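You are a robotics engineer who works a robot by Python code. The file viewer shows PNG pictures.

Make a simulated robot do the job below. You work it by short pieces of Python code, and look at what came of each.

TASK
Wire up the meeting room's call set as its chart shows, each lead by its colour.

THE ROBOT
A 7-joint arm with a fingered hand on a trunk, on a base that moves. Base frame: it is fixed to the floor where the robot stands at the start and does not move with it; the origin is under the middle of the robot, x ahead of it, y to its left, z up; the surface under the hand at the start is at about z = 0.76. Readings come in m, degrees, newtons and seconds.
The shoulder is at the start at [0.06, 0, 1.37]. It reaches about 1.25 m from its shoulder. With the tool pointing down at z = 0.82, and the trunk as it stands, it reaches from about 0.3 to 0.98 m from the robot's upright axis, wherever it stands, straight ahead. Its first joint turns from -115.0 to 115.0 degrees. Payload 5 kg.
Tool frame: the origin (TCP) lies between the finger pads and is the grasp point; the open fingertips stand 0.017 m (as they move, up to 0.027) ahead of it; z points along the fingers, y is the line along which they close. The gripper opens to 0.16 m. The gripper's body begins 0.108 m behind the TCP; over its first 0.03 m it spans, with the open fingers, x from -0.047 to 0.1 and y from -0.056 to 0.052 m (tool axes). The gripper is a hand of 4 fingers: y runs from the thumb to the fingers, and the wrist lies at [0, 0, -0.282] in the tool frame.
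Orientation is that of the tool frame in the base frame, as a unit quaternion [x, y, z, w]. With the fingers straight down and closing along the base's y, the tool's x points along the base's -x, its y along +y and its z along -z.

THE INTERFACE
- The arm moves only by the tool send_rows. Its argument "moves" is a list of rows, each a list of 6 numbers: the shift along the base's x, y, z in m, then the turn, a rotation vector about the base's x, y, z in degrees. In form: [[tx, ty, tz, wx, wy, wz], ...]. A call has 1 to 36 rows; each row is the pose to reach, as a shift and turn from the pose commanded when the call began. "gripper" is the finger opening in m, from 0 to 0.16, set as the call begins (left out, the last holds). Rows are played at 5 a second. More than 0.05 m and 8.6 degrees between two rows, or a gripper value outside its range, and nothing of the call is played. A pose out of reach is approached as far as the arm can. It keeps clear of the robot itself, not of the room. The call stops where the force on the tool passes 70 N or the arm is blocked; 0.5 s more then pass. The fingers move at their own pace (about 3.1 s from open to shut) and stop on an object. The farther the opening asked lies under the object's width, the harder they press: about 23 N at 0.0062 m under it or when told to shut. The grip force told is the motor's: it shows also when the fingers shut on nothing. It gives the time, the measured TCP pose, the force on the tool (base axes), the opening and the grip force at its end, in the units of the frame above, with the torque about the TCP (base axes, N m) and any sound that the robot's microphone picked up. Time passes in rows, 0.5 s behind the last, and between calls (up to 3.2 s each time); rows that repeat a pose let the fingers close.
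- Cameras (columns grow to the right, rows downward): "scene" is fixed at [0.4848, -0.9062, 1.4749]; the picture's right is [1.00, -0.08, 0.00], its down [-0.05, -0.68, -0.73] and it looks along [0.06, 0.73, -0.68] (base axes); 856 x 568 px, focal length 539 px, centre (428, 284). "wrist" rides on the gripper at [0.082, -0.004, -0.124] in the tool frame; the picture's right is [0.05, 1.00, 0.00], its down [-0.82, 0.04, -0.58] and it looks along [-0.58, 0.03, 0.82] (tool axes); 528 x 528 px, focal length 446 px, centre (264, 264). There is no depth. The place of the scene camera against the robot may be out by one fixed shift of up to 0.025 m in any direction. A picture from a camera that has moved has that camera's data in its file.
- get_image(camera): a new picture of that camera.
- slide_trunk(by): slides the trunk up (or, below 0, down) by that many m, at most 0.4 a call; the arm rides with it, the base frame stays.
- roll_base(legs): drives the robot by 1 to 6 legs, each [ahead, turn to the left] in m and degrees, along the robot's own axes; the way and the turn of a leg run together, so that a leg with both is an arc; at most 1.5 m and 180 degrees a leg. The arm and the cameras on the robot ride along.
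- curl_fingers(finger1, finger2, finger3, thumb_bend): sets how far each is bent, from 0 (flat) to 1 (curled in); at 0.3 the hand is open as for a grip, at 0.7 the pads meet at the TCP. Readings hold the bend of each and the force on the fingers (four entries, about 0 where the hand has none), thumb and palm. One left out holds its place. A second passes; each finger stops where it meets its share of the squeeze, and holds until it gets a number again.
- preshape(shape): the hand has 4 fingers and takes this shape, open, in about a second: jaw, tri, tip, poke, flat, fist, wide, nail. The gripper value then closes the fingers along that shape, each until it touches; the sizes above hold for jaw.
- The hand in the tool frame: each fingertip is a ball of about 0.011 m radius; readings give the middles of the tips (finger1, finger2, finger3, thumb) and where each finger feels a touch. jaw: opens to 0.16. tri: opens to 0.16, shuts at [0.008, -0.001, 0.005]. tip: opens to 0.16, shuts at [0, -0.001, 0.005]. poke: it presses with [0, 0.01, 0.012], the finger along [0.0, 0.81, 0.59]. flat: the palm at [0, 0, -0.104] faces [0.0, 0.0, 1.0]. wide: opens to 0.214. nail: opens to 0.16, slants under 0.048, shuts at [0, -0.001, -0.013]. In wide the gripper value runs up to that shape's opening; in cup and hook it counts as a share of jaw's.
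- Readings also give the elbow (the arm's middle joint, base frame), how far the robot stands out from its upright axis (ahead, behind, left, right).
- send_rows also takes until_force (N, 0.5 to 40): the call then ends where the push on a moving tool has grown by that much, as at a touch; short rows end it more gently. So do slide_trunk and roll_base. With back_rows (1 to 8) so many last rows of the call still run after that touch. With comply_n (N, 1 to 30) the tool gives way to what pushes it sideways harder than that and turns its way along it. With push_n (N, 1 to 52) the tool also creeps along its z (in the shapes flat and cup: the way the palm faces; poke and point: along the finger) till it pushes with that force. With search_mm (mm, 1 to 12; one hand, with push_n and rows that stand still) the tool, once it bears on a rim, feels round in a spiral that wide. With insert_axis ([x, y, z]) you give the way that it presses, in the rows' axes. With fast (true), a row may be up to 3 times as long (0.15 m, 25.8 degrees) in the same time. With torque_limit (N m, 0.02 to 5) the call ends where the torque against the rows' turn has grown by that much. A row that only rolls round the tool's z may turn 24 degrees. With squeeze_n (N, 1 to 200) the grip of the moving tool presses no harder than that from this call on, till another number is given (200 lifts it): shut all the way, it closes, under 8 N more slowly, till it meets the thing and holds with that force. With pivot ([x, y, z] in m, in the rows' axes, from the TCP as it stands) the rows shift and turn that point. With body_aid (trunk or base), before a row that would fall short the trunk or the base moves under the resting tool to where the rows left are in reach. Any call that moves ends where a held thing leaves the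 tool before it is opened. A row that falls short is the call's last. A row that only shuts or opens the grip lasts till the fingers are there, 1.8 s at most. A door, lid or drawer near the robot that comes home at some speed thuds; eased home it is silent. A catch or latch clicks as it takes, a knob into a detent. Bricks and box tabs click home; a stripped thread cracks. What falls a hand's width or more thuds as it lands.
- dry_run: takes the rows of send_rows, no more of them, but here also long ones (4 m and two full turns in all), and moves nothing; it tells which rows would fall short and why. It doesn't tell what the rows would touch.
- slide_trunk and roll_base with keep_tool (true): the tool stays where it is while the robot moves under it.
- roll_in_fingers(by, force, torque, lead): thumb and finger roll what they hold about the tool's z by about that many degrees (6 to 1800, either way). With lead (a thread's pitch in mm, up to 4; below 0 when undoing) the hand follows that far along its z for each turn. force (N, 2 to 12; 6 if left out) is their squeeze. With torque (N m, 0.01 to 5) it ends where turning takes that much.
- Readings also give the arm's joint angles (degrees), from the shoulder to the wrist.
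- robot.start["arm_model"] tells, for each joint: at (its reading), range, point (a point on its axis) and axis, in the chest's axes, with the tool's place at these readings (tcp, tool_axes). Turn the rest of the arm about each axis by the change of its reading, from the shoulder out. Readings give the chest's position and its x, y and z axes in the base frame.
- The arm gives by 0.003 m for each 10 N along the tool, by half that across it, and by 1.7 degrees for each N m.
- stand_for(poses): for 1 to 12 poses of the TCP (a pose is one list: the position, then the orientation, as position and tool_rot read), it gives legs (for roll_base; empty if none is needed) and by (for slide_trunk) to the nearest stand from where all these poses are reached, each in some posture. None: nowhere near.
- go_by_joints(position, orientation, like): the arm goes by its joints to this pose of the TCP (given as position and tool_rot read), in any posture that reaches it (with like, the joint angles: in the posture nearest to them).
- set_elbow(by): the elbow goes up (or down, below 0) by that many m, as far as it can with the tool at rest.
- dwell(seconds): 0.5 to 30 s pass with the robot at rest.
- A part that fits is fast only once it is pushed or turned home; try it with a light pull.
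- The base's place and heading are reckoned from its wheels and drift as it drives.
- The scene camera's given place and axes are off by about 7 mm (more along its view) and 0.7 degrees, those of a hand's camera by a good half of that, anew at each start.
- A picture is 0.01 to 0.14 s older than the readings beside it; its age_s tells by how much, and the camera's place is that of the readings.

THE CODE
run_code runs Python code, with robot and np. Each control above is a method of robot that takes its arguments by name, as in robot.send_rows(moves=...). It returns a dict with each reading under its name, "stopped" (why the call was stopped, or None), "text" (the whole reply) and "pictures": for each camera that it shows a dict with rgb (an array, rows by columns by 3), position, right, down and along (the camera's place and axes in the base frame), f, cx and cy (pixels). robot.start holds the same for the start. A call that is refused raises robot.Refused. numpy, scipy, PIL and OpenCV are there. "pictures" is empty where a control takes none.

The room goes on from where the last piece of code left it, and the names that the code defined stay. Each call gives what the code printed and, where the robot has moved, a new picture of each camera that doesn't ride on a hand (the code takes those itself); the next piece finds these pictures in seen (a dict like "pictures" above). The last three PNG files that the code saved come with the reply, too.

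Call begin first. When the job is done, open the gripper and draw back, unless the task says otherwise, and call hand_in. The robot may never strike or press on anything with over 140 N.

Request:
begin()

```text
The code runs in /workdir/runs/start0.
time: 0.0
position: [0.361, -0.5265, 1.0398]
tool_rot: [0.0, 1.0, 0.0, 0.0]
contact_force: [0.4, 0.3, -0.5]
moment: [-0.01, 0.0, 0.0]
gripper_width: 0.1598
grasp_force: 0.1
shape: jaw
bend: [0.3, 0.3, 0.3, 0.3]
finger forces: [0.0, 0.0, 0.0, 0.0, 0.0, 0.0]
fingertips: [[0.0299, 0.0897, 0.007], [-0.0005, 0.0903, 0.0073], [-0.03, 0.0906, 0.0061], [-0.0001, -0.0917, 0.0036]]
joint angles: [81.3, 45.0, 26.5, 112.1, -37.2, 31.5, -119.0]
elbow: [0.1377, -0.3709, 1.6997]
trunk travel left (down, up): [-0.725, 0.265]
robot x, y, heading: [-0.0046, -0.0027, -0.0]
stands out: [0.429, 0.31, 0.35, 0.636]
chest position: [-0.0002, -0.0005, 1.3691]
chest axes: [[1.0, 0.0, 0.0], [0.0, 1.0, 0.0002], [0.0, -0.0002, 1.0]]
at 0 s; pictures: scene
```

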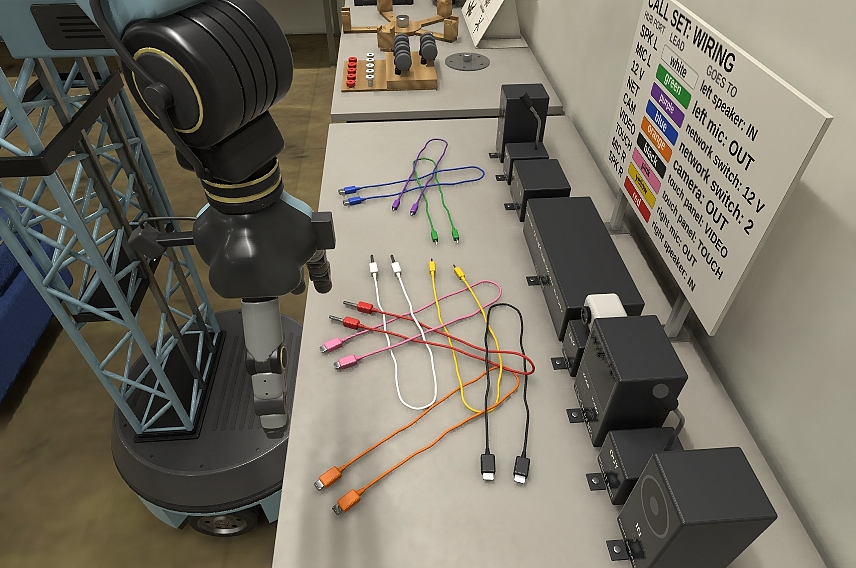

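```python
import numpy as np, json
from PIL import Image
s=robot.start
for k,v in s.items():
    if k not in('pictures','text'): print(k,v)
for k,p in s['pictures'].items():
    print(k,{a:b for a,b in p.items() if a!='rgb'})
r=robot.get_image(camera='wrist')
p=r['pictures']['wrist']
print({a:b for a,b in p.items() if a!='rgb'})
Image.fromarray(p['rgb']).save('w.png')
im=Image.fromarray(s['pictures']['scene']['rgb'])
im.crop((600,0,856,340)).resize((1024,1360),Image.LANCZOS).save('chart.png')
im.crop((480,60,800,568)).resize((960,1524),Image.LANCZOS).save('dev.png')
```

```text
stopped None
time 0.0
position [0.361, -0.5265, 1.0398]
tool_rot [0.0, 1.0, 0.0, 0.0]
contact_force [0.4, 0.3, -0.5]
moment [-0.01, 0.0, 0.0]
gripper_width 0.1598
grasp_force 0.1
shape jaw
bend [0.3, 0.3, 0.3, 0.3]
finger forces [0.0, 0.0, 0.0, 0.0, 0.0, 0.0]
fingertips [[0.0299, 0.0897, 0.007], [-0.0005, 0.0903, 0.0073], [-0.03, 0.0906, 0.0061], [-0.0001, -0.0917, 0.0036]]
joint angles [81.3, 45.0, 26.5, 112.1, -37.2, 31.5, -119.0]
elbow [0.1377, -0.3709, 1.6997]
trunk travel left (down, up) [-0.725, 0.265]
robot x, y, heading [-0.0046, -0.0027, -0.0]
stands out [0.429, 0.31, 0.35, 0.636]
chest position [-0.0002, -0.0005, 1.3691]
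chest axes [[1.0, 0.0, 0.0], [0.0, 1.0, 0.0002], [0.0, -0.0002, 1.0]]
arm_model {'at': [81.27, 44.96, 26.51, 112.1, -37.18, 31.53, -118.96], 'range': [[-112.0, 112.0], [-18.0, 155.0], [-147.0, 147.0], [2.0, 147.0], [-164.0, 164.0], [-115.0, 115.0], [-172.0, 172.0]], 'point': [[0.06, 0.0002, -0.0999], [0.06, 0.0003, 0.0001], [0.076, -0.1043, 0.1061], [0.1367, -0.3724, 0.3261], [0.2172, -0.447, 0.2185], [0.3606, -0.5267, -0.0485], [0.3605, -0.5268, -0.1185]], 'axis': [[0.0, -0.0002, -1.0], [0.9884, 0.1518, 0.0], [0.1073, -0.6983, 0.7078], [0.8365, 0.4481, 0.3153], [0.4575, -0.2545, -0.852], [0.4842, 0.8749, -0.0014], [-0.0001, -0.0015, -1.0]], 'slides': [False, False, False, False, False, False, False], 'tcp': [0.3605, -0.5272, -0.3302], 'tool_axes': [[-1.0, 0.0, 0.0001], [0.0, 1.0, -0.0015], [-0.0001, -0.0015, -1.0]]}
scene {'position': array([ 0.4848, -0.9062,  1.4749]), 'right': array([ 0.9968, -0.0801,  0.    ]), 'down': array([-0.0545, -0.6787, -0.7324]), 'along': array([ 0.0587,  0.7301, -0.6809]), 'f': 538.6, 'cx': 428.0, 'cy': 284.0, 'age_s': 0.085}
wrist {'position': array([ 0.2789, -0.5316,  1.1651]), 'right': array([-0.0515,  0.9987, -0.0015]), 'down': array([0.8152, 0.043 , 0.5775]), 'along': array([ 0.5769,  0.0286, -0.8164]), 'f': 446.2, 'cx': 264.0, 'cy': 264.0, 'age_s': 0.032}
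{'position': array([ 0.2789, -0.5316,  1.1651]), 'right': array([-0.0515,  0.9987, -0.0015]), 'down': array([0.8152, 0.043 , 0.5775]), 'along': array([ 0.5769,  0.0286, -0.8164]), 'f': 446.2, 'cx': 264.0, 'cy': 264.0, 'age_s': 0.032}
at 0 s; pictures: w.png, chart.png, dev.png
```

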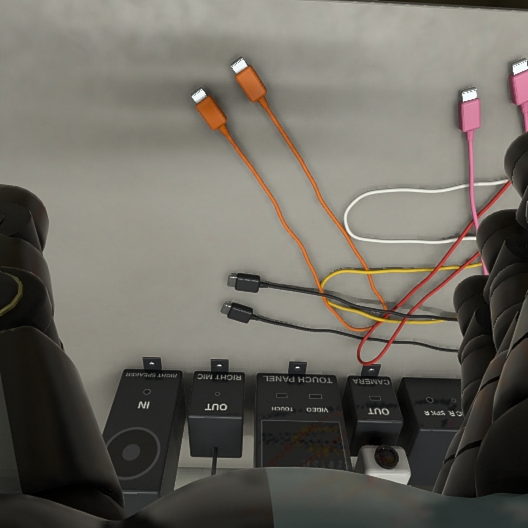

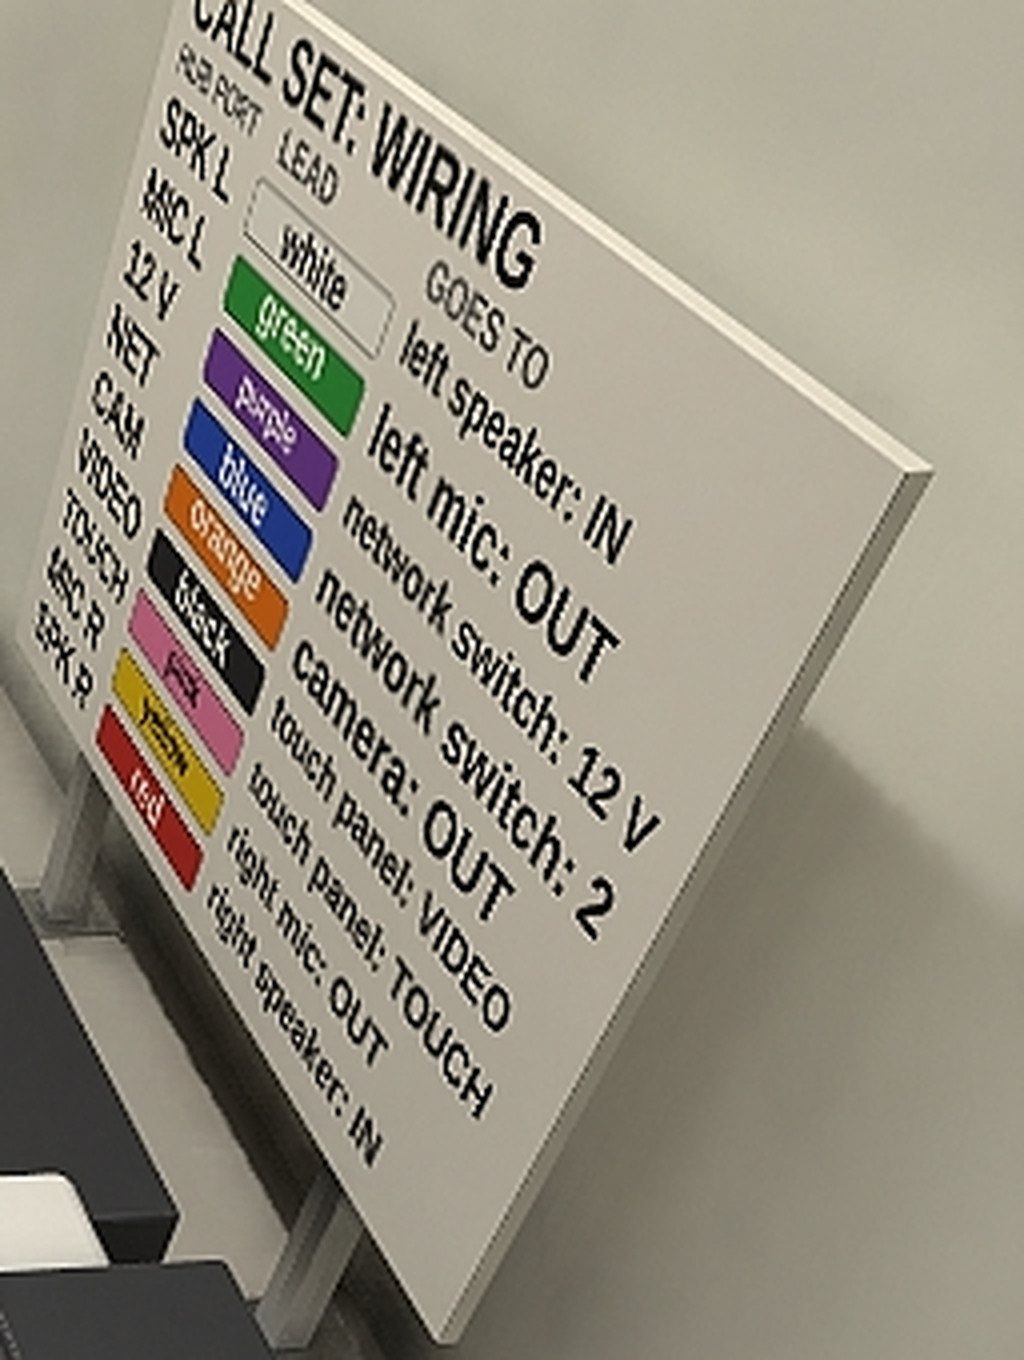

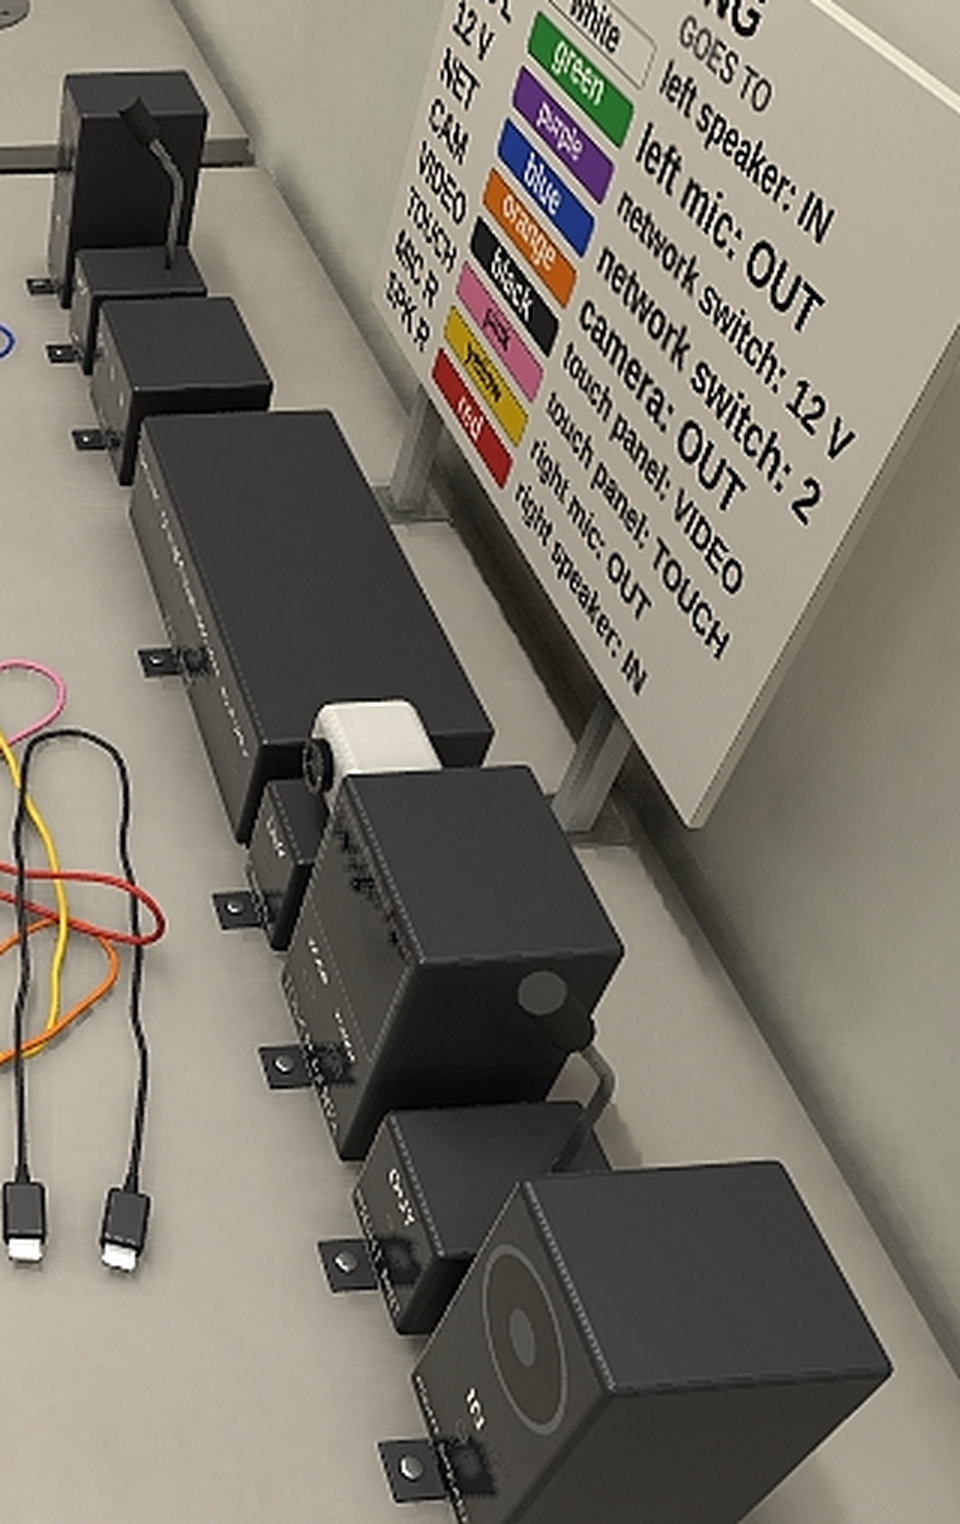

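```python
import time, cv2
from scipy.spatial.transform import Rotation as Rot
np.set_printoptions(precision=4,suppress=True,linewidth=160)
last=dict(robot.start)
def upd(r):
    global last
    if 'position' in r: last=r
    return r
def brief(r,keys=('stopped','time','position','tool_rot','contact_force','moment','gripper_width','grasp_force')):
    print({k:r.get(k) for k in keys})
def ray(p,u,v):
    d=np.array(p['along'])+np.array(p['right'])*(u-p['cx'])/p['f']+np.array(p['down'])*(v-p['cy'])/p['f']
    return np.array(p['position']),d/np.linalg.norm(d)
def onz(p,u,v,z):
    o,d=ray(p,u,v); return o+d*(z-o[2])/d[2]
def onx(p,u,v,x):
    o,d=ray(p,u,v); return o+d*(x-o[0])/d[0]
def proj(p,P):
    q=np.array(P)-p['position']; z=q@p['along']
    return np.stack([p['cx']+p['f']*(q@p['right'])/z,p['cy']+p['f']*(q@p['down'])/z],-1)
S0=robot.start['pictures']['scene']
for n,uv in dict(redtip=(345,303),orange=(327,479),black=(488,465),white=(374,268),blue=(347,190),green=(434,236),tabRS=(616,549),tabhub=(533,282),tabLS=(493,155),edge=(285,470),edge2=(330,125)).items():
    print(n,onz(S0,*uv,0.762))
for sh in ['tip','nail','tri']:
    r=upd(robot.preshape(shape=sh)); print(r['text'])
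r=upd(robot.preshape(shape='tip'))
r=upd(robot.send_rows(moves=[[0]*6]*12,gripper=0.03)); print(r['text'])
p=robot.get_image(camera='wrist')['pictures']['wrist']
Image.fromarray(p['rgb']).save('w.png')
```

```text
redtip [ 0.3871 -0.1814  0.762 ]
orange [ 0.3733 -0.5299  0.762 ]
black [ 0.6013 -0.527   0.762 ]
white [ 0.4419 -0.0861  0.762 ]
blue [0.3795 0.2031 0.762 ]
green [0.5713 0.0083 0.762 ]
tabRS [ 0.7448 -0.6541  0.762 ]
tabhub [ 0.751  -0.1525  0.762 ]
tabLS [0.7557 0.3391 0.762 ]
edge [ 0.3132 -0.5115  0.762 ]
edge2 [0.3213 0.5436 0.762 ]
time: 0.9
position: [0.361, -0.5265, 1.0398]
tool_rot: [0.0, 1.0, 0.0, 0.0]
contact_force: [0.2, -0.3, 0.6]
moment: [-0.01, 0.03, 0.05]
gripper_width: 0.1598
grasp_force: 0.2
shape: tip
bend: [0.06, 0.3, 0.06, 0.25]
finger forces: [0.0, 0.1, 0.1, 0.0, 0.0, 0.0]
fingertips: [[0.0298, 0.1179, -0.0091], [-0.0005, 0.0903, 0.0073], [-0.0301, 0.1185, -0.0087], [0.0004, -0.0922, 0.004]]
joint angles: [81.3, 45.0, 26.5, 112.1, -37.2, 31.5, -119.0]
elbow: [0.1377, -0.3709, 1.6997]
trunk travel left (down, up): [-0.725, 0.265]
robot x, y, heading: [-0.0046, -0.0027, -0.0]
stands out: [0.429, 0.31, 0.35, 0.636]
chest position: [-0.0002, -0.0005, 1.3691]
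chest axes: [[1.0, 0.0, 0.0], [0.0, 1.0, 0.0002], [0.0, -0.0002, 1.0]]
time: 1.8
position: [0.361, -0.5265, 1.0398]
tool_rot: [0.0, 1.0, 0.0, 0.0]
contact_force: [0.4, 0.3, 0.5]
moment: [0.01, 0.0, -0.02]
gripper_width: 0.1598
grasp_force: 0.0
shape: nail
bend: [0.03, 0.3, 0.03, 0.3]
finger forces: [0.0, 0.0, 0.0, 0.1, 0.1, 0.0]
fingertips: [[0.0298, 0.1225, -0.0122], [-0.0005, 0.0903, 0.0073], [-0.0303, 0.1223, -0.0115], [0.0004, -0.0922, 0.004]]
joint angles: [81.3, 45.0, 26.5, 112.1, -37.2, 31.5, -119.0]
elbow: [0.1377, -0.3709, 1.6997]
trunk travel left (down, up): [-0.725, 0.265]
robot x, y, heading: [-0.0046, -0.0027, -0.0]
stands out: [0.429, 0.31, 0.35, 0.636]
chest position: [-0.0001, -0.0005, 1.3691]
chest axes: [[1.0, 0.0, 0.0], [0.0, 1.0, 0.0002], [0.0, -0.0002, 1.0]]
time: 2.7
position: [0.361, -0.5265, 1.0398]
tool_rot: [0.0, 1.0, 0.0, 0.0]
contact_force: [0.9, 0.1, 0.1]
moment: [-0.01, 0.01, 0.01]
gripper_width: 0.1598
grasp_force: 0.1
shape: tri
bend: [0.3, 0.3, 0.03, 0.3]
finger forces: [0.1, 0.0, 0.1, 0.0, 0.0, 0.0]
fingertips: [[0.0306, 0.0913, 0.0075], [-0.0005, 0.0903, 0.0073], [-0.0304, 0.1221, -0.0124], [0.0004, -0.0922, 0.004]]
joint angles: [81.3, 45.0, 26.5, 112.1, -37.2, 31.5, -119.0]
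elbow: [0.1377, -0.3709, 1.6997]
trunk travel left (down, up): [-0.725, 0.265]
robot x, y, heading: [-0.0046, -0.0027, -0.0]
stands out: [0.429, 0.31, 0.35, 0.636]
chest position: [-0.0002, -0.0005, 1.3691]
chest axes: [[1.0, 0.0, 0.0], [0.0, 1.0, 0.0002], [0.0, -0.0002, 1.0]]
time: 9.1
position: [0.361, -0.5265, 1.0398]
tool_rot: [0.0, 1.0, 0.0, 0.0]
contact_force: [-0.2, 1.2, -0.4]
mean force: [-0.05, -0.02, 0.04]
moment: [0.01, 0.03, 0.0]
gripper_width: 0.0301
grasp_force: 0.1
shape: tip
bend: [0.02, 0.63, 0.08, 0.62]
finger forces: [0.1, 0.1, 0.0, 0.0, 0.0, 0.0]
fingertips: [[0.0302, 0.1249, -0.0153], [0.0002, 0.0248, 0.0059], [-0.0296, 0.1155, -0.0079], [0.0001, -0.0273, 0.0042]]
joint angles: [81.3, 45.0, 26.5, 112.1, -37.2, 31.5, -119.0]
elbow: [0.1377, -0.3709, 1.6997]
joints allow a turn about the tool's z of: [360.0, -70.0]
trunk travel left (down, up): [-0.725, 0.265]
robot x, y, heading: [-0.0046, -0.0027, -0.0]
stands out: [0.429, 0.31, 0.35, 0.609]
chest position: [-0.0002, -0.0005, 1.3691]
chest axes: [[1.0, 0.0, 0.0], [0.0, 1.0, 0.0002], [0.0, -0.0002, 1.0]]
at 9 s; pictures: scene, w.png
```

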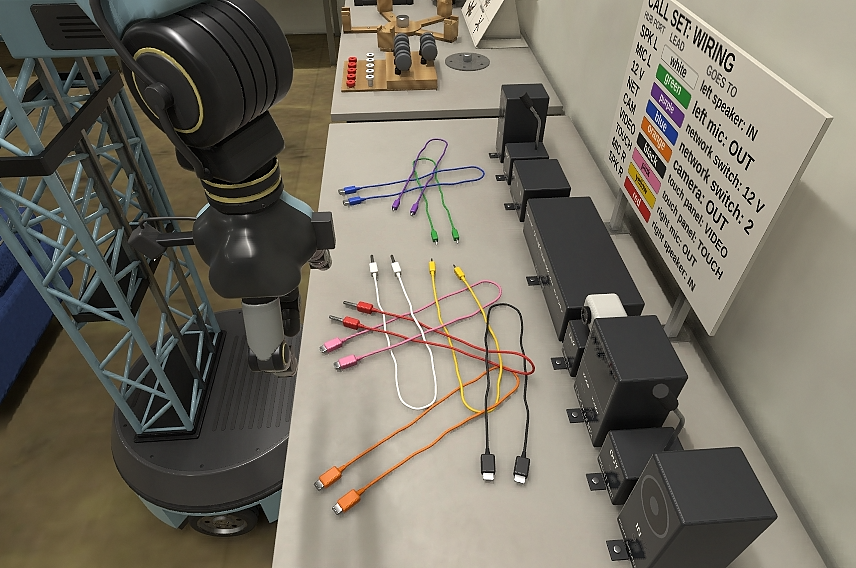

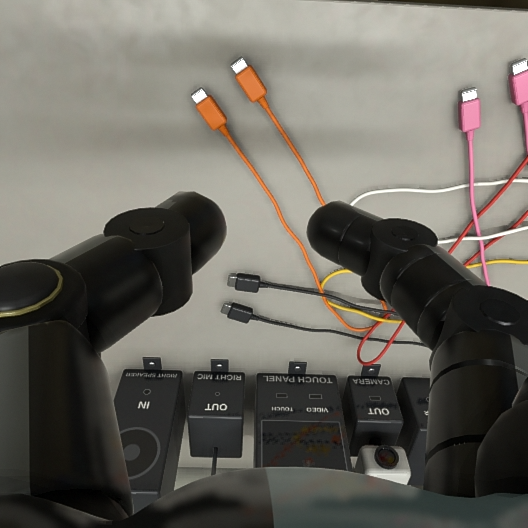

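```python
R0=np.diag([-1.,1,-1])
def RR(yaw=0,tilt=0,roll=0):
    return Rot.from_euler('z',yaw,degrees=True).as_matrix()@Rot.from_euler('x',roll,degrees=True).as_matrix()@Rot.from_euler('y',-tilt,degrees=True).as_matrix()@R0
def pose():
    return np.array(last['position'],float),Rot.from_quat(last['tool_rot']).as_matrix()
def rows_to(P,R=None,step=0.035,astep=7.0,P0=None,Rs=None,minrows=1):
    p0,r0=pose()
    if P0 is not None: p0=P0
    if Rs is not None: r0=Rs
    if R is None: R=r0
    d=np.array(P)-p0; w=Rot.from_matrix(R@r0.T).as_rotvec(degrees=True)
    n=int(max(minrows,np.ceil(np.linalg.norm(d)/step),np.ceil(np.linalg.norm(w)/astep)))
    return [list(d*(i/n))+list(w*(i/n)) for i in range(1,n+1)]
def goto(P,R=None,step=0.035,astep=7.0,hold=0,quiet=True,**kw):
    for it in range(5):
        rows=rows_to(P,R,step,astep)
        more=len(rows)>36-hold
        rows=rows[:36-hold]
        if not more: rows+= [rows[-1]]*hold
        r=upd(robot.send_rows(moves=[[float(a) for a in x] for x in rows],**kw))
        if r['stopped'] or not more: break
    p,Rm=pose()
    e=np.linalg.norm(p-P); ea=0 if R is None else np.degrees(Rot.from_matrix(R@Rm.T).magnitude())
    if r['stopped'] or not quiet or e>0.003 or ea>1.5: print('goto',r['stopped'],'pos',p,'err',round(e,4),round(ea,2),'F',r['contact_force'])
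    return r
PICS={}
def shot(name=None,cam='wrist'):
    r=robot.get_image(camera=cam); p=dict(r['pictures'][cam])
    p['tcp'],p['R']=pose(); p['w']=last['gripper_width']
    if name: PICS[name]=p
    return p
def show(ps,fn='v.png',scale=1,rot=False,cols=3,gamma=1.0):
    ims=[]
    for p in ps:
        a=p['rgb'] if isinstance(p,dict) else p
        if gamma!=1: a=(255*(a/255.)**gamma).astype(np.uint8)
        if rot: a=a[::-1,::-1]
        if scale!=1: a=cv2.resize(np.ascontiguousarray(a),None,fx=scale,fy=scale,interpolation=cv2.INTER_CUBIC)
        ims.append(a)
    h=max(a.shape[0] for a in ims); w=max(a.shape[1] for a in ims)
    cols=min(cols,len(ims)); rws=-(-len(ims)//cols)
    o=np.zeros((rws*h,cols*w,3),np.uint8)
    for i,a in enumerate(ims): o[(i//cols)*h:(i//cols)*h+a.shape[0],(i%cols)*w:(i%cols)*w+a.shape[1]]=a
    Image.fromarray(o).save(fn)
upd(robot.preshape(shape='wide'))
ps=[]
for i,y in enumerate([-0.53,-0.35,-0.17,0.0,0.17,0.32]):
    goto([0.50,y,1.0],RR(0,0))
    ps.append(shot('A%d'%i)); print(last['joint angles'],last['position'])
show(ps,rot=True)
```

```text
[68.7, 54.0, 25.5, 98.1, -36.1, 36.5, -112.6] [0.4994, -0.5306, 1.0001]
[54.7, 45.2, 19.5, 118.3, -38.5, 22.6, -94.4] [0.4992, -0.3491, 0.9996]
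[31.4, 40.1, 11.6, 130.7, -38.5, 12.4, -74.6] [0.5019, -0.1711, 1.0003]
[5.7, 38.7, 6.2, 135.2, -33.3, 7.5, -57.8] [0.4981, -0.0022, 0.9994]
[-14.2, 39.7, 7.7, 130.5, -25.8, 11.1, -44.7] [0.5012, 0.1726, 0.9997]
[-28.8, 42.6, 8.8, 121.0, -21.2, 17.6, -34.6] [0.4992, 0.3207, 0.9992]
at 19 s; pictures: scene, v.png
```

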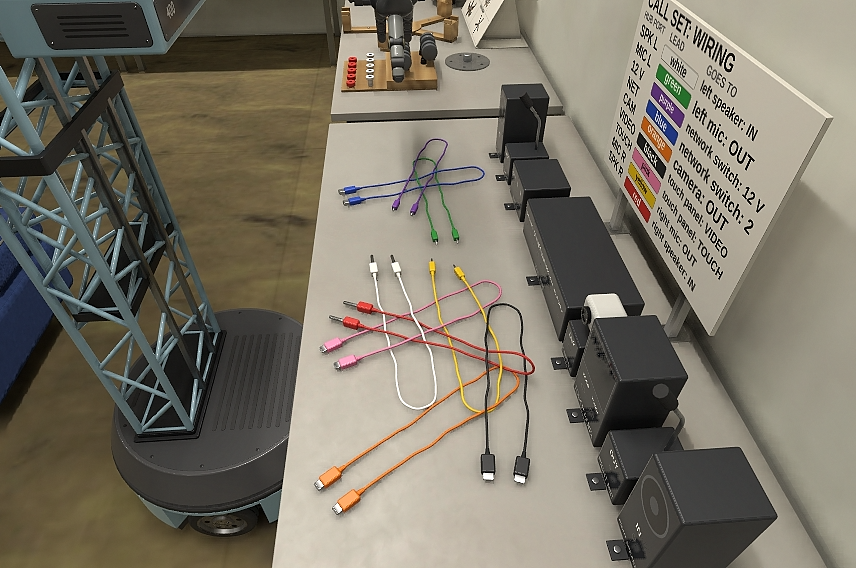

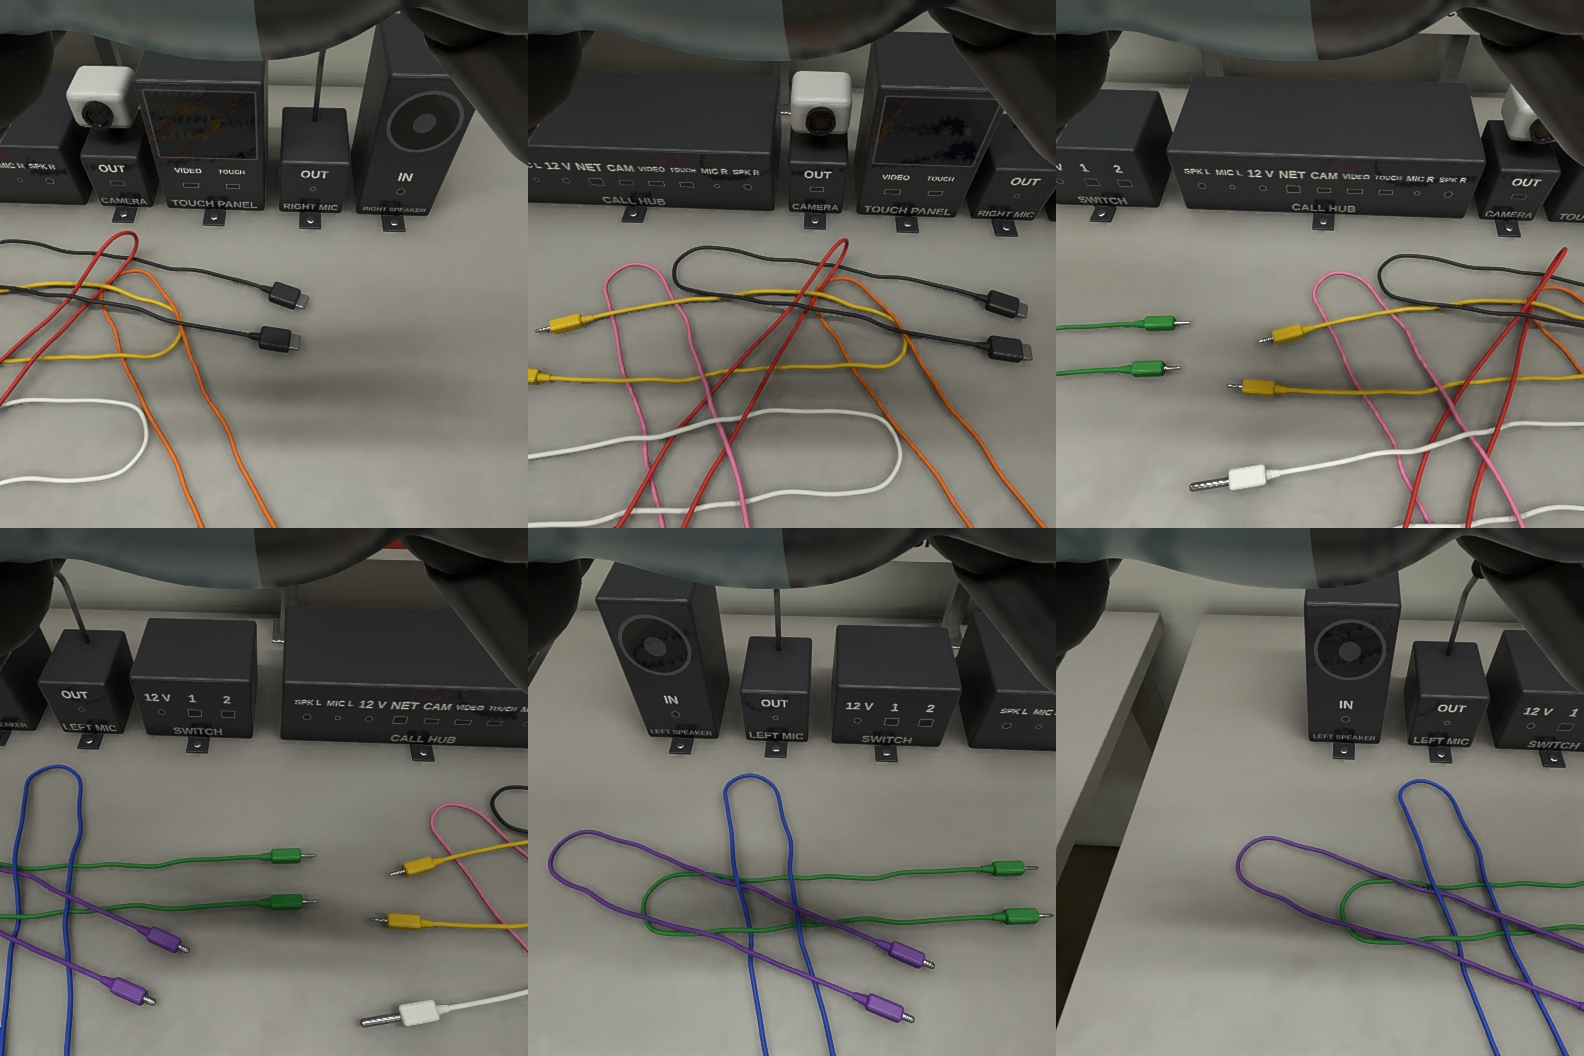

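```python
def tri(obs):
    A=np.zeros((3,3));b=np.zeros(3)
    for p,u,v in obs:
        o,d=ray(p,u,v); M=np.eye(3)-np.outer(d,d); A+=M;b+=M@o
    X=np.linalg.solve(A,b)
    return X,[np.round(proj(p,X)-[u,v],1).tolist() for p,u,v in obs]
def U(i,x,y): # from rotated montage
    return PICS['A%d'%i],527-(x-528*(i%3)),527-(y-528*(i//3))
print('cam',tri([U(0,118,183),U(1,817,189),U(2,1517,197)]))
print('micR',tri([U(0,313,189),U(1,1017,196)]))
print('hub net',tri([U(1,597,182),U(2,1294,189),U(3,400,720)]))
print('micL',tri([U(3,81,710),U(4,775,718),U(5,1447,723)]))
print('screw hub',tri([U(1,634,215),U(2,1324,222),U(3,423,754)]))
print('green tip',tri([U(2,1189,323),U(3,316,856),U(4,1038,868)]))
print(robot.dry_run(moves=[[0.2,-0.95,-0.17,0,-25,0]])['text'])
```

```text
cam (array([ 0.7508, -0.3648,  0.7876]), [[-0.4, 1.1], [0.8, 0.7], [-0.3, -1.8]])
micR (array([ 0.7477, -0.5696,  0.7906]), [[-0.0, -0.0], [0.0, -0.0]])
hub net (array([ 0.7499, -0.1333,  0.788 ]), [[0.2, 1.6], [-0.2, -1.3], [0.1, -0.4]])
micL (array([0.7495, 0.2012, 0.7872]), [[0.3, 1.3], [-0.6, -0.4], [0.5, -0.9]])
screw hub (array([ 0.737 , -0.1657,  0.7516]), [[0.1, 1.3], [-0.1, -1.5], [0.1, 0.2]])
green tip (array([ 0.6069, -0.0464,  0.7547]), [[-0.5, -0.1], [0.9, 0.8], [-0.6, -0.7]])
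every row is in reach
fingertips at the last pose, as now bent (base frame): [[0.667, -0.512, 0.829], [0.695, -0.512, 0.841], [0.722, -0.512, 0.854], [0.693, -0.75, 0.845]]
at 19 s; pictures: scene
```

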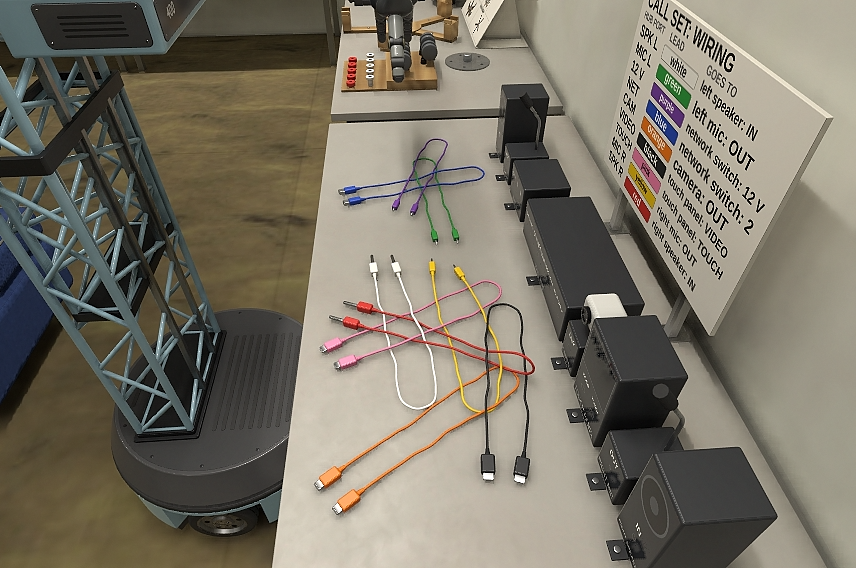

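```python
ps=[]
for i,y in enumerate([0.27,0.16,0.05,-0.06,-0.14,-0.22,-0.33,-0.44,-0.55,-0.63]):
    goto([0.665,y,0.835],RR(0,30),step=0.025,hold=2)
    ps.append(shot('B%d'%i)); print(last['joint angles'],last['position'],last['contact_force'])
show(ps[:6],'v1.png',rot=True,gamma=0.7);show(ps[6:],'v2.png',rot=True,gamma=0.7,cols=2,scale=1.4)
```

```text
[-55.6, 71.6, -28.6, 111.9, -12.1, -22.3, -27.4] [0.6656, 0.2686, 0.8358] [0.3, 0.0, -0.2]
[-48.1, 72.4, -30.5, 118.1, -16.4, -32.4, -29.9] [0.6651, 0.1609, 0.8373] [0.2, -0.4, -0.6]
[-39.1, 74.6, -33.2, 120.7, -22.2, -41.1, -32.9] [0.6648, 0.0504, 0.8332] [0.6, 0.4, -0.1]
[-28.9, 77.5, -36.8, 120.1, -29.3, -48.6, -35.0] [0.6659, -0.0606, 0.8336] [-0.4, 0.4, 0.1]
[-20.9, 78.9, -39.4, 118.3, -35.3, -53.2, -36.6] [0.6641, -0.1399, 0.8352] [0.1, 1.1, 0.2]
[-13.5, 81.0, -42.5, 114.5, -41.0, -56.6, -36.5] [0.6636, -0.2196, 0.8358] [0.7, -0.1, 0.8]
[-3.5, 83.8, -46.1, 106.5, -48.0, -59.3, -35.0] [0.6667, -0.3298, 0.835] [0.2, -0.1, 0.1]
[6.3, 86.2, -49.6, 96.6, -55.0, -60.5, -31.6] [0.6654, -0.4422, 0.8345] [-0.2, 0.3, -0.1]
[16.7, 88.2, -52.5, 83.9, -62.5, -62.3, -26.7] [0.6648, -0.5488, 0.8347] [0.0, -1.1, -0.5]
[24.7, 91.0, -54.6, 70.9, -68.0, -62.3, -19.7] [0.6649, -0.6299, 0.8367] [0.3, 0.7, -0.3]
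at 35 s; pictures: scene, v1.png, v2.png
```

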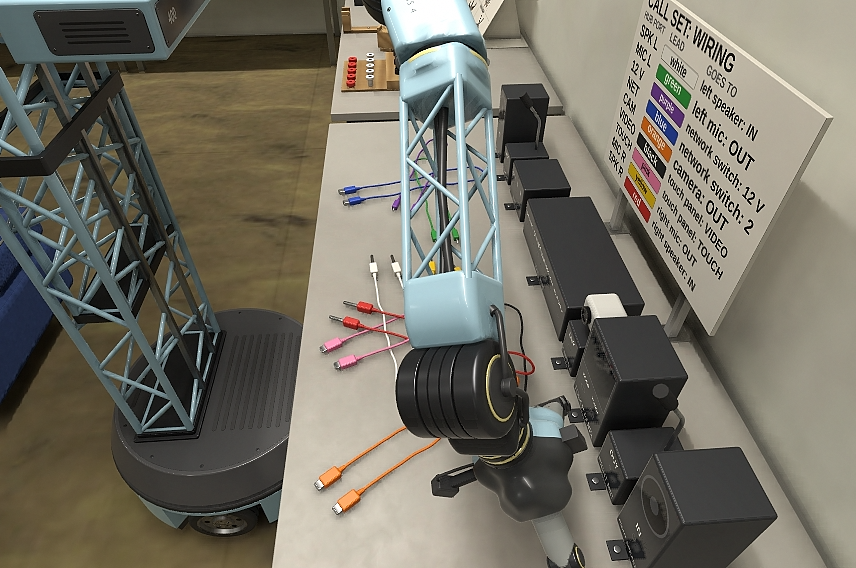

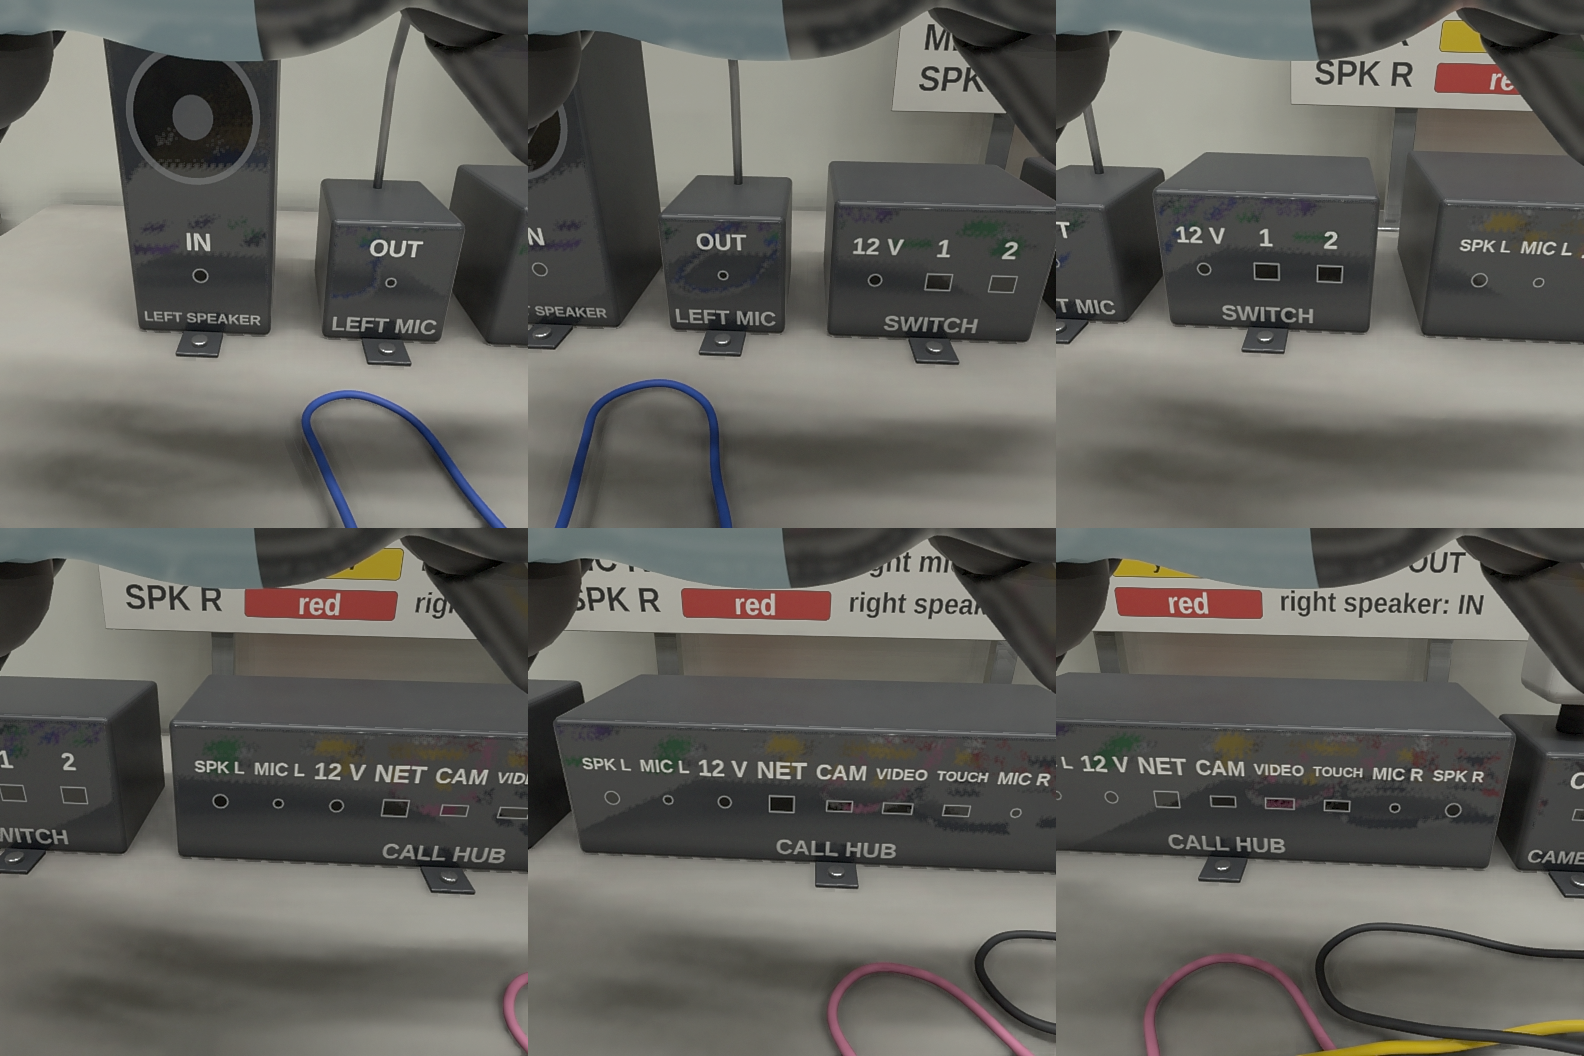

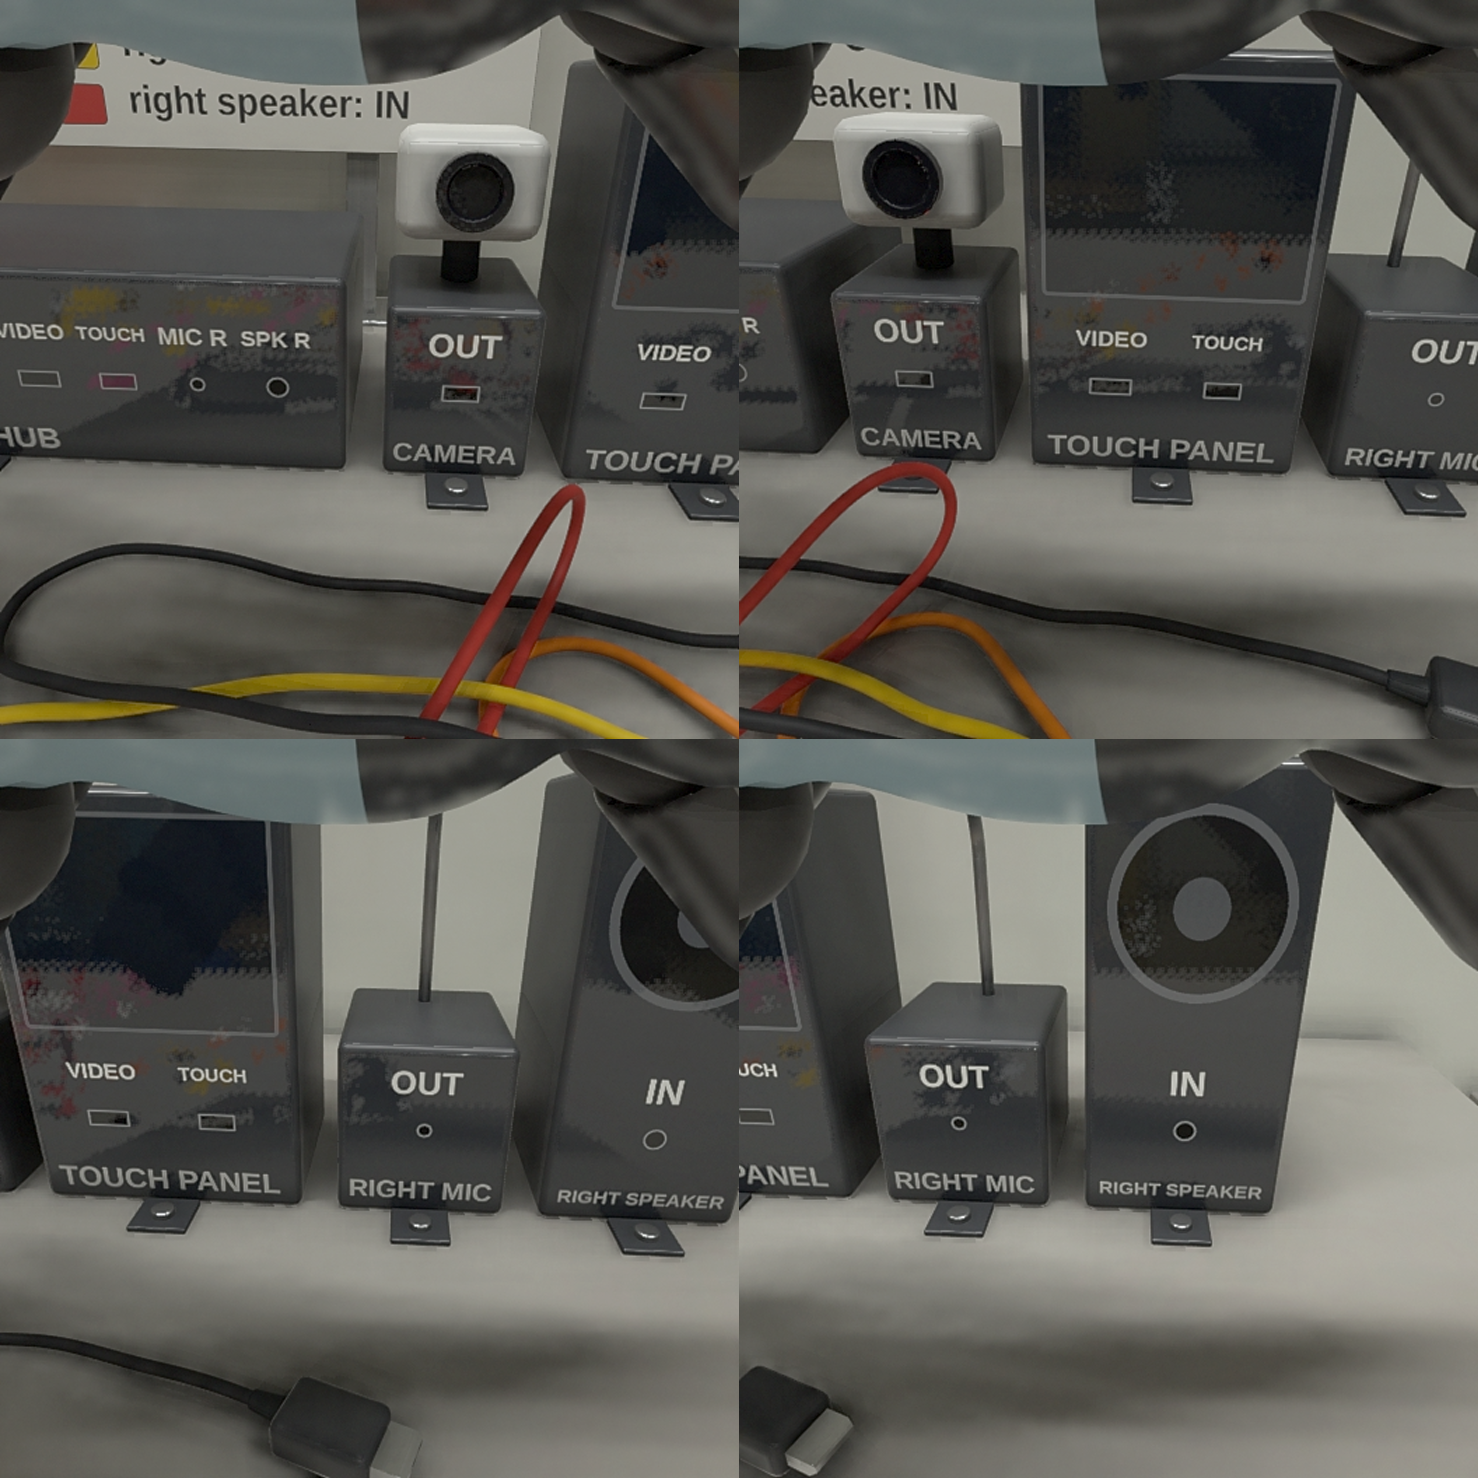

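```python
for k in ['B0','B1','B2','B5','A0','A3']:
    p=PICS[k]; print(k,p['R'].T@(p['position']-p['tcp']),p['R'].T@p['along'],p['R'].T@p['right'])
goto([0.62,-0.2,0.86],RR(0,30),hold=2)
L=[];ims=[]
for i in range(8):
    s=0.004*(1 if i%2==0 else -1)
    r=upd(robot.send_rows(moves=[[0,s,0,0,0,0]]*3))
    p=shot(); ims.append(p)
    print(r['position'],np.round(Rot.from_matrix(pose()[1]@RR(0,30).T).as_rotvec(degrees=True),2),r['tool_rot'],p['position'],r['joint angles'],r['chest position'])
g=lambda p:cv2.cvtColor(p['rgb'],cv2.COLOR_RGB2GRAY).astype(np.float32)[200:400,100:420]
for i in range(2,8): print(cv2.phaseCorrelate(g(ims[i%2]),g(ims[i])))
```

```text
B0 [ 0.0828 -0.0049 -0.1239] [-0.5759  0.0298  0.817 ] [ 0.0509  0.9988 -0.0005]
B1 [ 0.0833 -0.0036 -0.1248] [-0.5771  0.0282  0.8163] [0.0499 0.9988 0.0007]
B2 [ 0.081  -0.0047 -0.1241] [-0.5775  0.0284  0.8159] [0.0525 0.9987 0.0024]
B5 [ 0.08   -0.0047 -0.1229] [-0.5757  0.0304  0.8172] [ 0.0521  0.9987 -0.0005]
A0 [ 0.0819 -0.0045 -0.1236] [-0.5772  0.0303  0.8161] [ 0.0509  0.9987 -0.0011]
A3 [ 0.0814 -0.0045 -0.1229] [-0.5768  0.0275  0.8164] [0.0513 0.9987 0.0025]
[0.6205, -0.1974, 0.8589] [-0.33 -0.27 -0.09] [0.0, 0.965, -0.003, 0.261] [ 0.4879 -0.2007  0.9243] [-15.7, 76.7, -41.8, 123.6, -38.2, -58.9, -41.9] [-0.0002, -0.0002, 1.364]
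[0.6206, -0.2006, 0.8593] [-0.33 -0.38 -0.09] [0.0, 0.965, -0.003, 0.262] [ 0.4876 -0.2043  0.9243] [-15.2, 76.8, -42.0, 123.4, -38.5, -59.1, -41.9] [-0.0003, 0.0001, 1.364]
[0.6207, -0.197, 0.8585] [-0.33 -0.38 -0.09] [0.0, 0.965, -0.003, 0.262] [ 0.4873 -0.2014  0.9254] [-15.5, 76.6, -41.9, 123.6, -38.4, -58.9, -41.9] [-0.0002, -0.0002, 1.364]
[0.6197, -0.1999, 0.8589] [-0.33 -0.38 -0.09] [0.0, 0.965, -0.003, 0.262] [ 0.488  -0.2031  0.9251] [-15.2, 76.7, -42.0, 123.5, -38.6, -59.0, -41.9] [-0.0003, 0.0, 1.364]
[0.6204, -0.1958, 0.8588] [-0.33 -0.38 -0.09] [0.0, 0.965, -0.003, 0.262] [ 0.4861 -0.2004  0.925 ] [-16.0, 76.4, -42.3, 124.0, -38.6, -59.1, -41.5] [-0.0003, -0.0012, 1.3583]
[0.6199, -0.1991, 0.8602] [-0.33 -0.38 -0.09] [0.0, 0.965, -0.003, 0.262] [ 0.4867 -0.2044  0.926 ] [-15.6, 76.4, -42.5, 123.9, -39.0, -59.2, -41.5] [-0.0003, -0.0008, 1.3584]
[0.6191, -0.196, 0.8598] [-0.33 -0.38 -0.09] [0.0, 0.965, -0.003, 0.262] [ 0.4864 -0.1994  0.9248] [-16.0, 76.3, -42.3, 124.2, -38.6, -59.1, -41.6] [-0.0002, -0.001, 1.3584]
[0.6194, -0.2025, 0.8591] [-0.36 -0.38  0.02] [-0.001, 0.965, -0.003, 0.262] [ 0.4874 -0.2035  0.9253] [-15.5, 76.4, -42.5, 123.9, -39.0, -59.3, -41.6] [-0.0003, -0.001, 1.3584]
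((1.4987002967960166, -1.0400692544528454), 0.8810015306472778)
((0.006928675110259519, -1.0470439067082253), 0.9304356410503387)
((-0.022944334092954932, -0.6389632279462205), 0.9318118529319763)
((-0.4776013028977957, -1.5480962435622558), 0.9003259992599487)
((-0.939434707079073, -1.0187986542407543), 0.9038597707748413)
((0.9764729242994861, -0.5309889804637038), 0.9382580739259719)
at 44 s; pictures: scene
```

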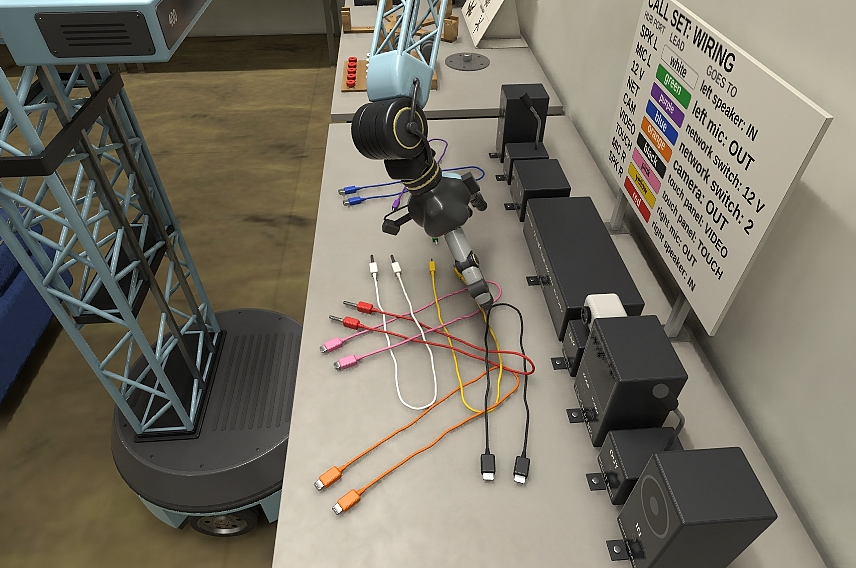

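```python
CT=np.array([0.082,-0.0042,-0.124]); CA=np.array([-0.5768,0.029,0.8164])
def lookpose(T,dist,R):
    a=R@CA; c=np.array(T)-a*dist
    return c-R@CT
ps=[]
cfg=[(0,20,0,0.30),(35,20,0,0.33),(-35,20,0,0.33),(-20,0,20,0.36),(20,0,-20,0.36),(0,-10,0,0.38),(30,5,25,0.38),(-30,5,-25,0.38),(0,35,0,0.28),(15,30,-20,0.32),(-15,30,20,0.32),(45,10,0,0.38),(-45,10,0,0.38),(0,10,0,0.28)]
for i,(yw,tl,rl,d) in enumerate(cfg):
    R=RR(yw,tl,rl); P=lookpose([0.749,-0.165,0.80],d,R)
    pts=np.array([[x,y,z] for x in(-0.05,0.05) for y in(-0.132,0.13) for z in(0,-0.167)]+[[0.11,0,-0.11]])@R.T+P
    dz=max(0,0.815-pts[:,2].min()); dx=max(0,pts[:,0].max()-0.725)
    P=P+[-dx,0,dz]
    goto(P,R,step=0.025,astep=6,hold=3)
    ps.append(shot('C%d'%i)); print(i,P,last['joint angles'])
show(ps,'v1.png',rot=True,gamma=0.7,cols=5,scale=0.6)
```

```text
0 [ 0.6221 -0.1695  0.8825] [-18.0, 69.0, -42.2, 122.4, -55.9, -45.8, -28.8]
1 [ 0.6108 -0.2563  0.8996] [-7.8, 74.0, -50.2, 113.7, -74.5, -62.8, -54.3]
2 [ 0.6119 -0.0825  0.8996] [-27.5, 61.4, -33.4, 126.3, -38.7, -22.4, -3.0]
3 [ 0.609  -0.1821  0.9575] [1.6, 55.9, -32.3, 113.1, -105.1, -48.7, 20.4]
4 [ 0.6131 -0.1589  0.9618] [-21.2, 53.7, -33.4, 122.3, -105.7, -7.7, -2.6]
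5 [ 0.6462 -0.1718  1.0072] [-21.6, 62.7, -51.7, 103.7, -125.5, -54.8, 33.4]
6 [ 0.5986 -0.3103  0.9544] [11.2, 66.3, -37.3, 91.3, -126.2, -68.2, -12.7]
7 [ 0.5995 -0.0304  0.9602] [-54.3, 75.4, -59.9, 113.3, -121.7, -45.3, 83.2]
goto None pos [ 0.6256 -0.1717  0.8422] err 0.0036 0.48 F [0.3, 0.5, 0.4]
8 [ 0.6239 -0.1689  0.8437] [-30.1, 92.3, -51.6, 124.4, -28.3, -72.6, -26.5]
9 [ 0.5922 -0.188   0.883 ] [-40.2, 97.6, -57.5, 132.0, -23.9, -71.7, -41.1]
10 [ 0.5897 -0.1512  0.8836] [-22.2, 83.3, -48.4, 129.3, -38.3, -78.9, -13.7]
goto None pos [ 0.5938 -0.2876  0.9597] err 0.0031 0.33 F [0.3, -0.1, 0.0]
11 [ 0.5968 -0.2882  0.9596] [-19.8, 93.4, -77.0, 111.5, -75.5, -87.0, -48.4]
12 [ 0.5983 -0.0514  0.9596] [-52.7, 82.1, -67.5, 125.0, -78.0, -58.2, 60.4]
goto None pos [ 0.6564 -0.1703  0.8905] err 0.0043 0.44 F [-0.6, 0.1, -0.7]
13 [ 0.6525 -0.1689  0.8892] [-34.7, 93.7, -68.2, 111.9, -67.9, -69.7, 6.7]
at 79 s; pictures: scene, v1.png
```

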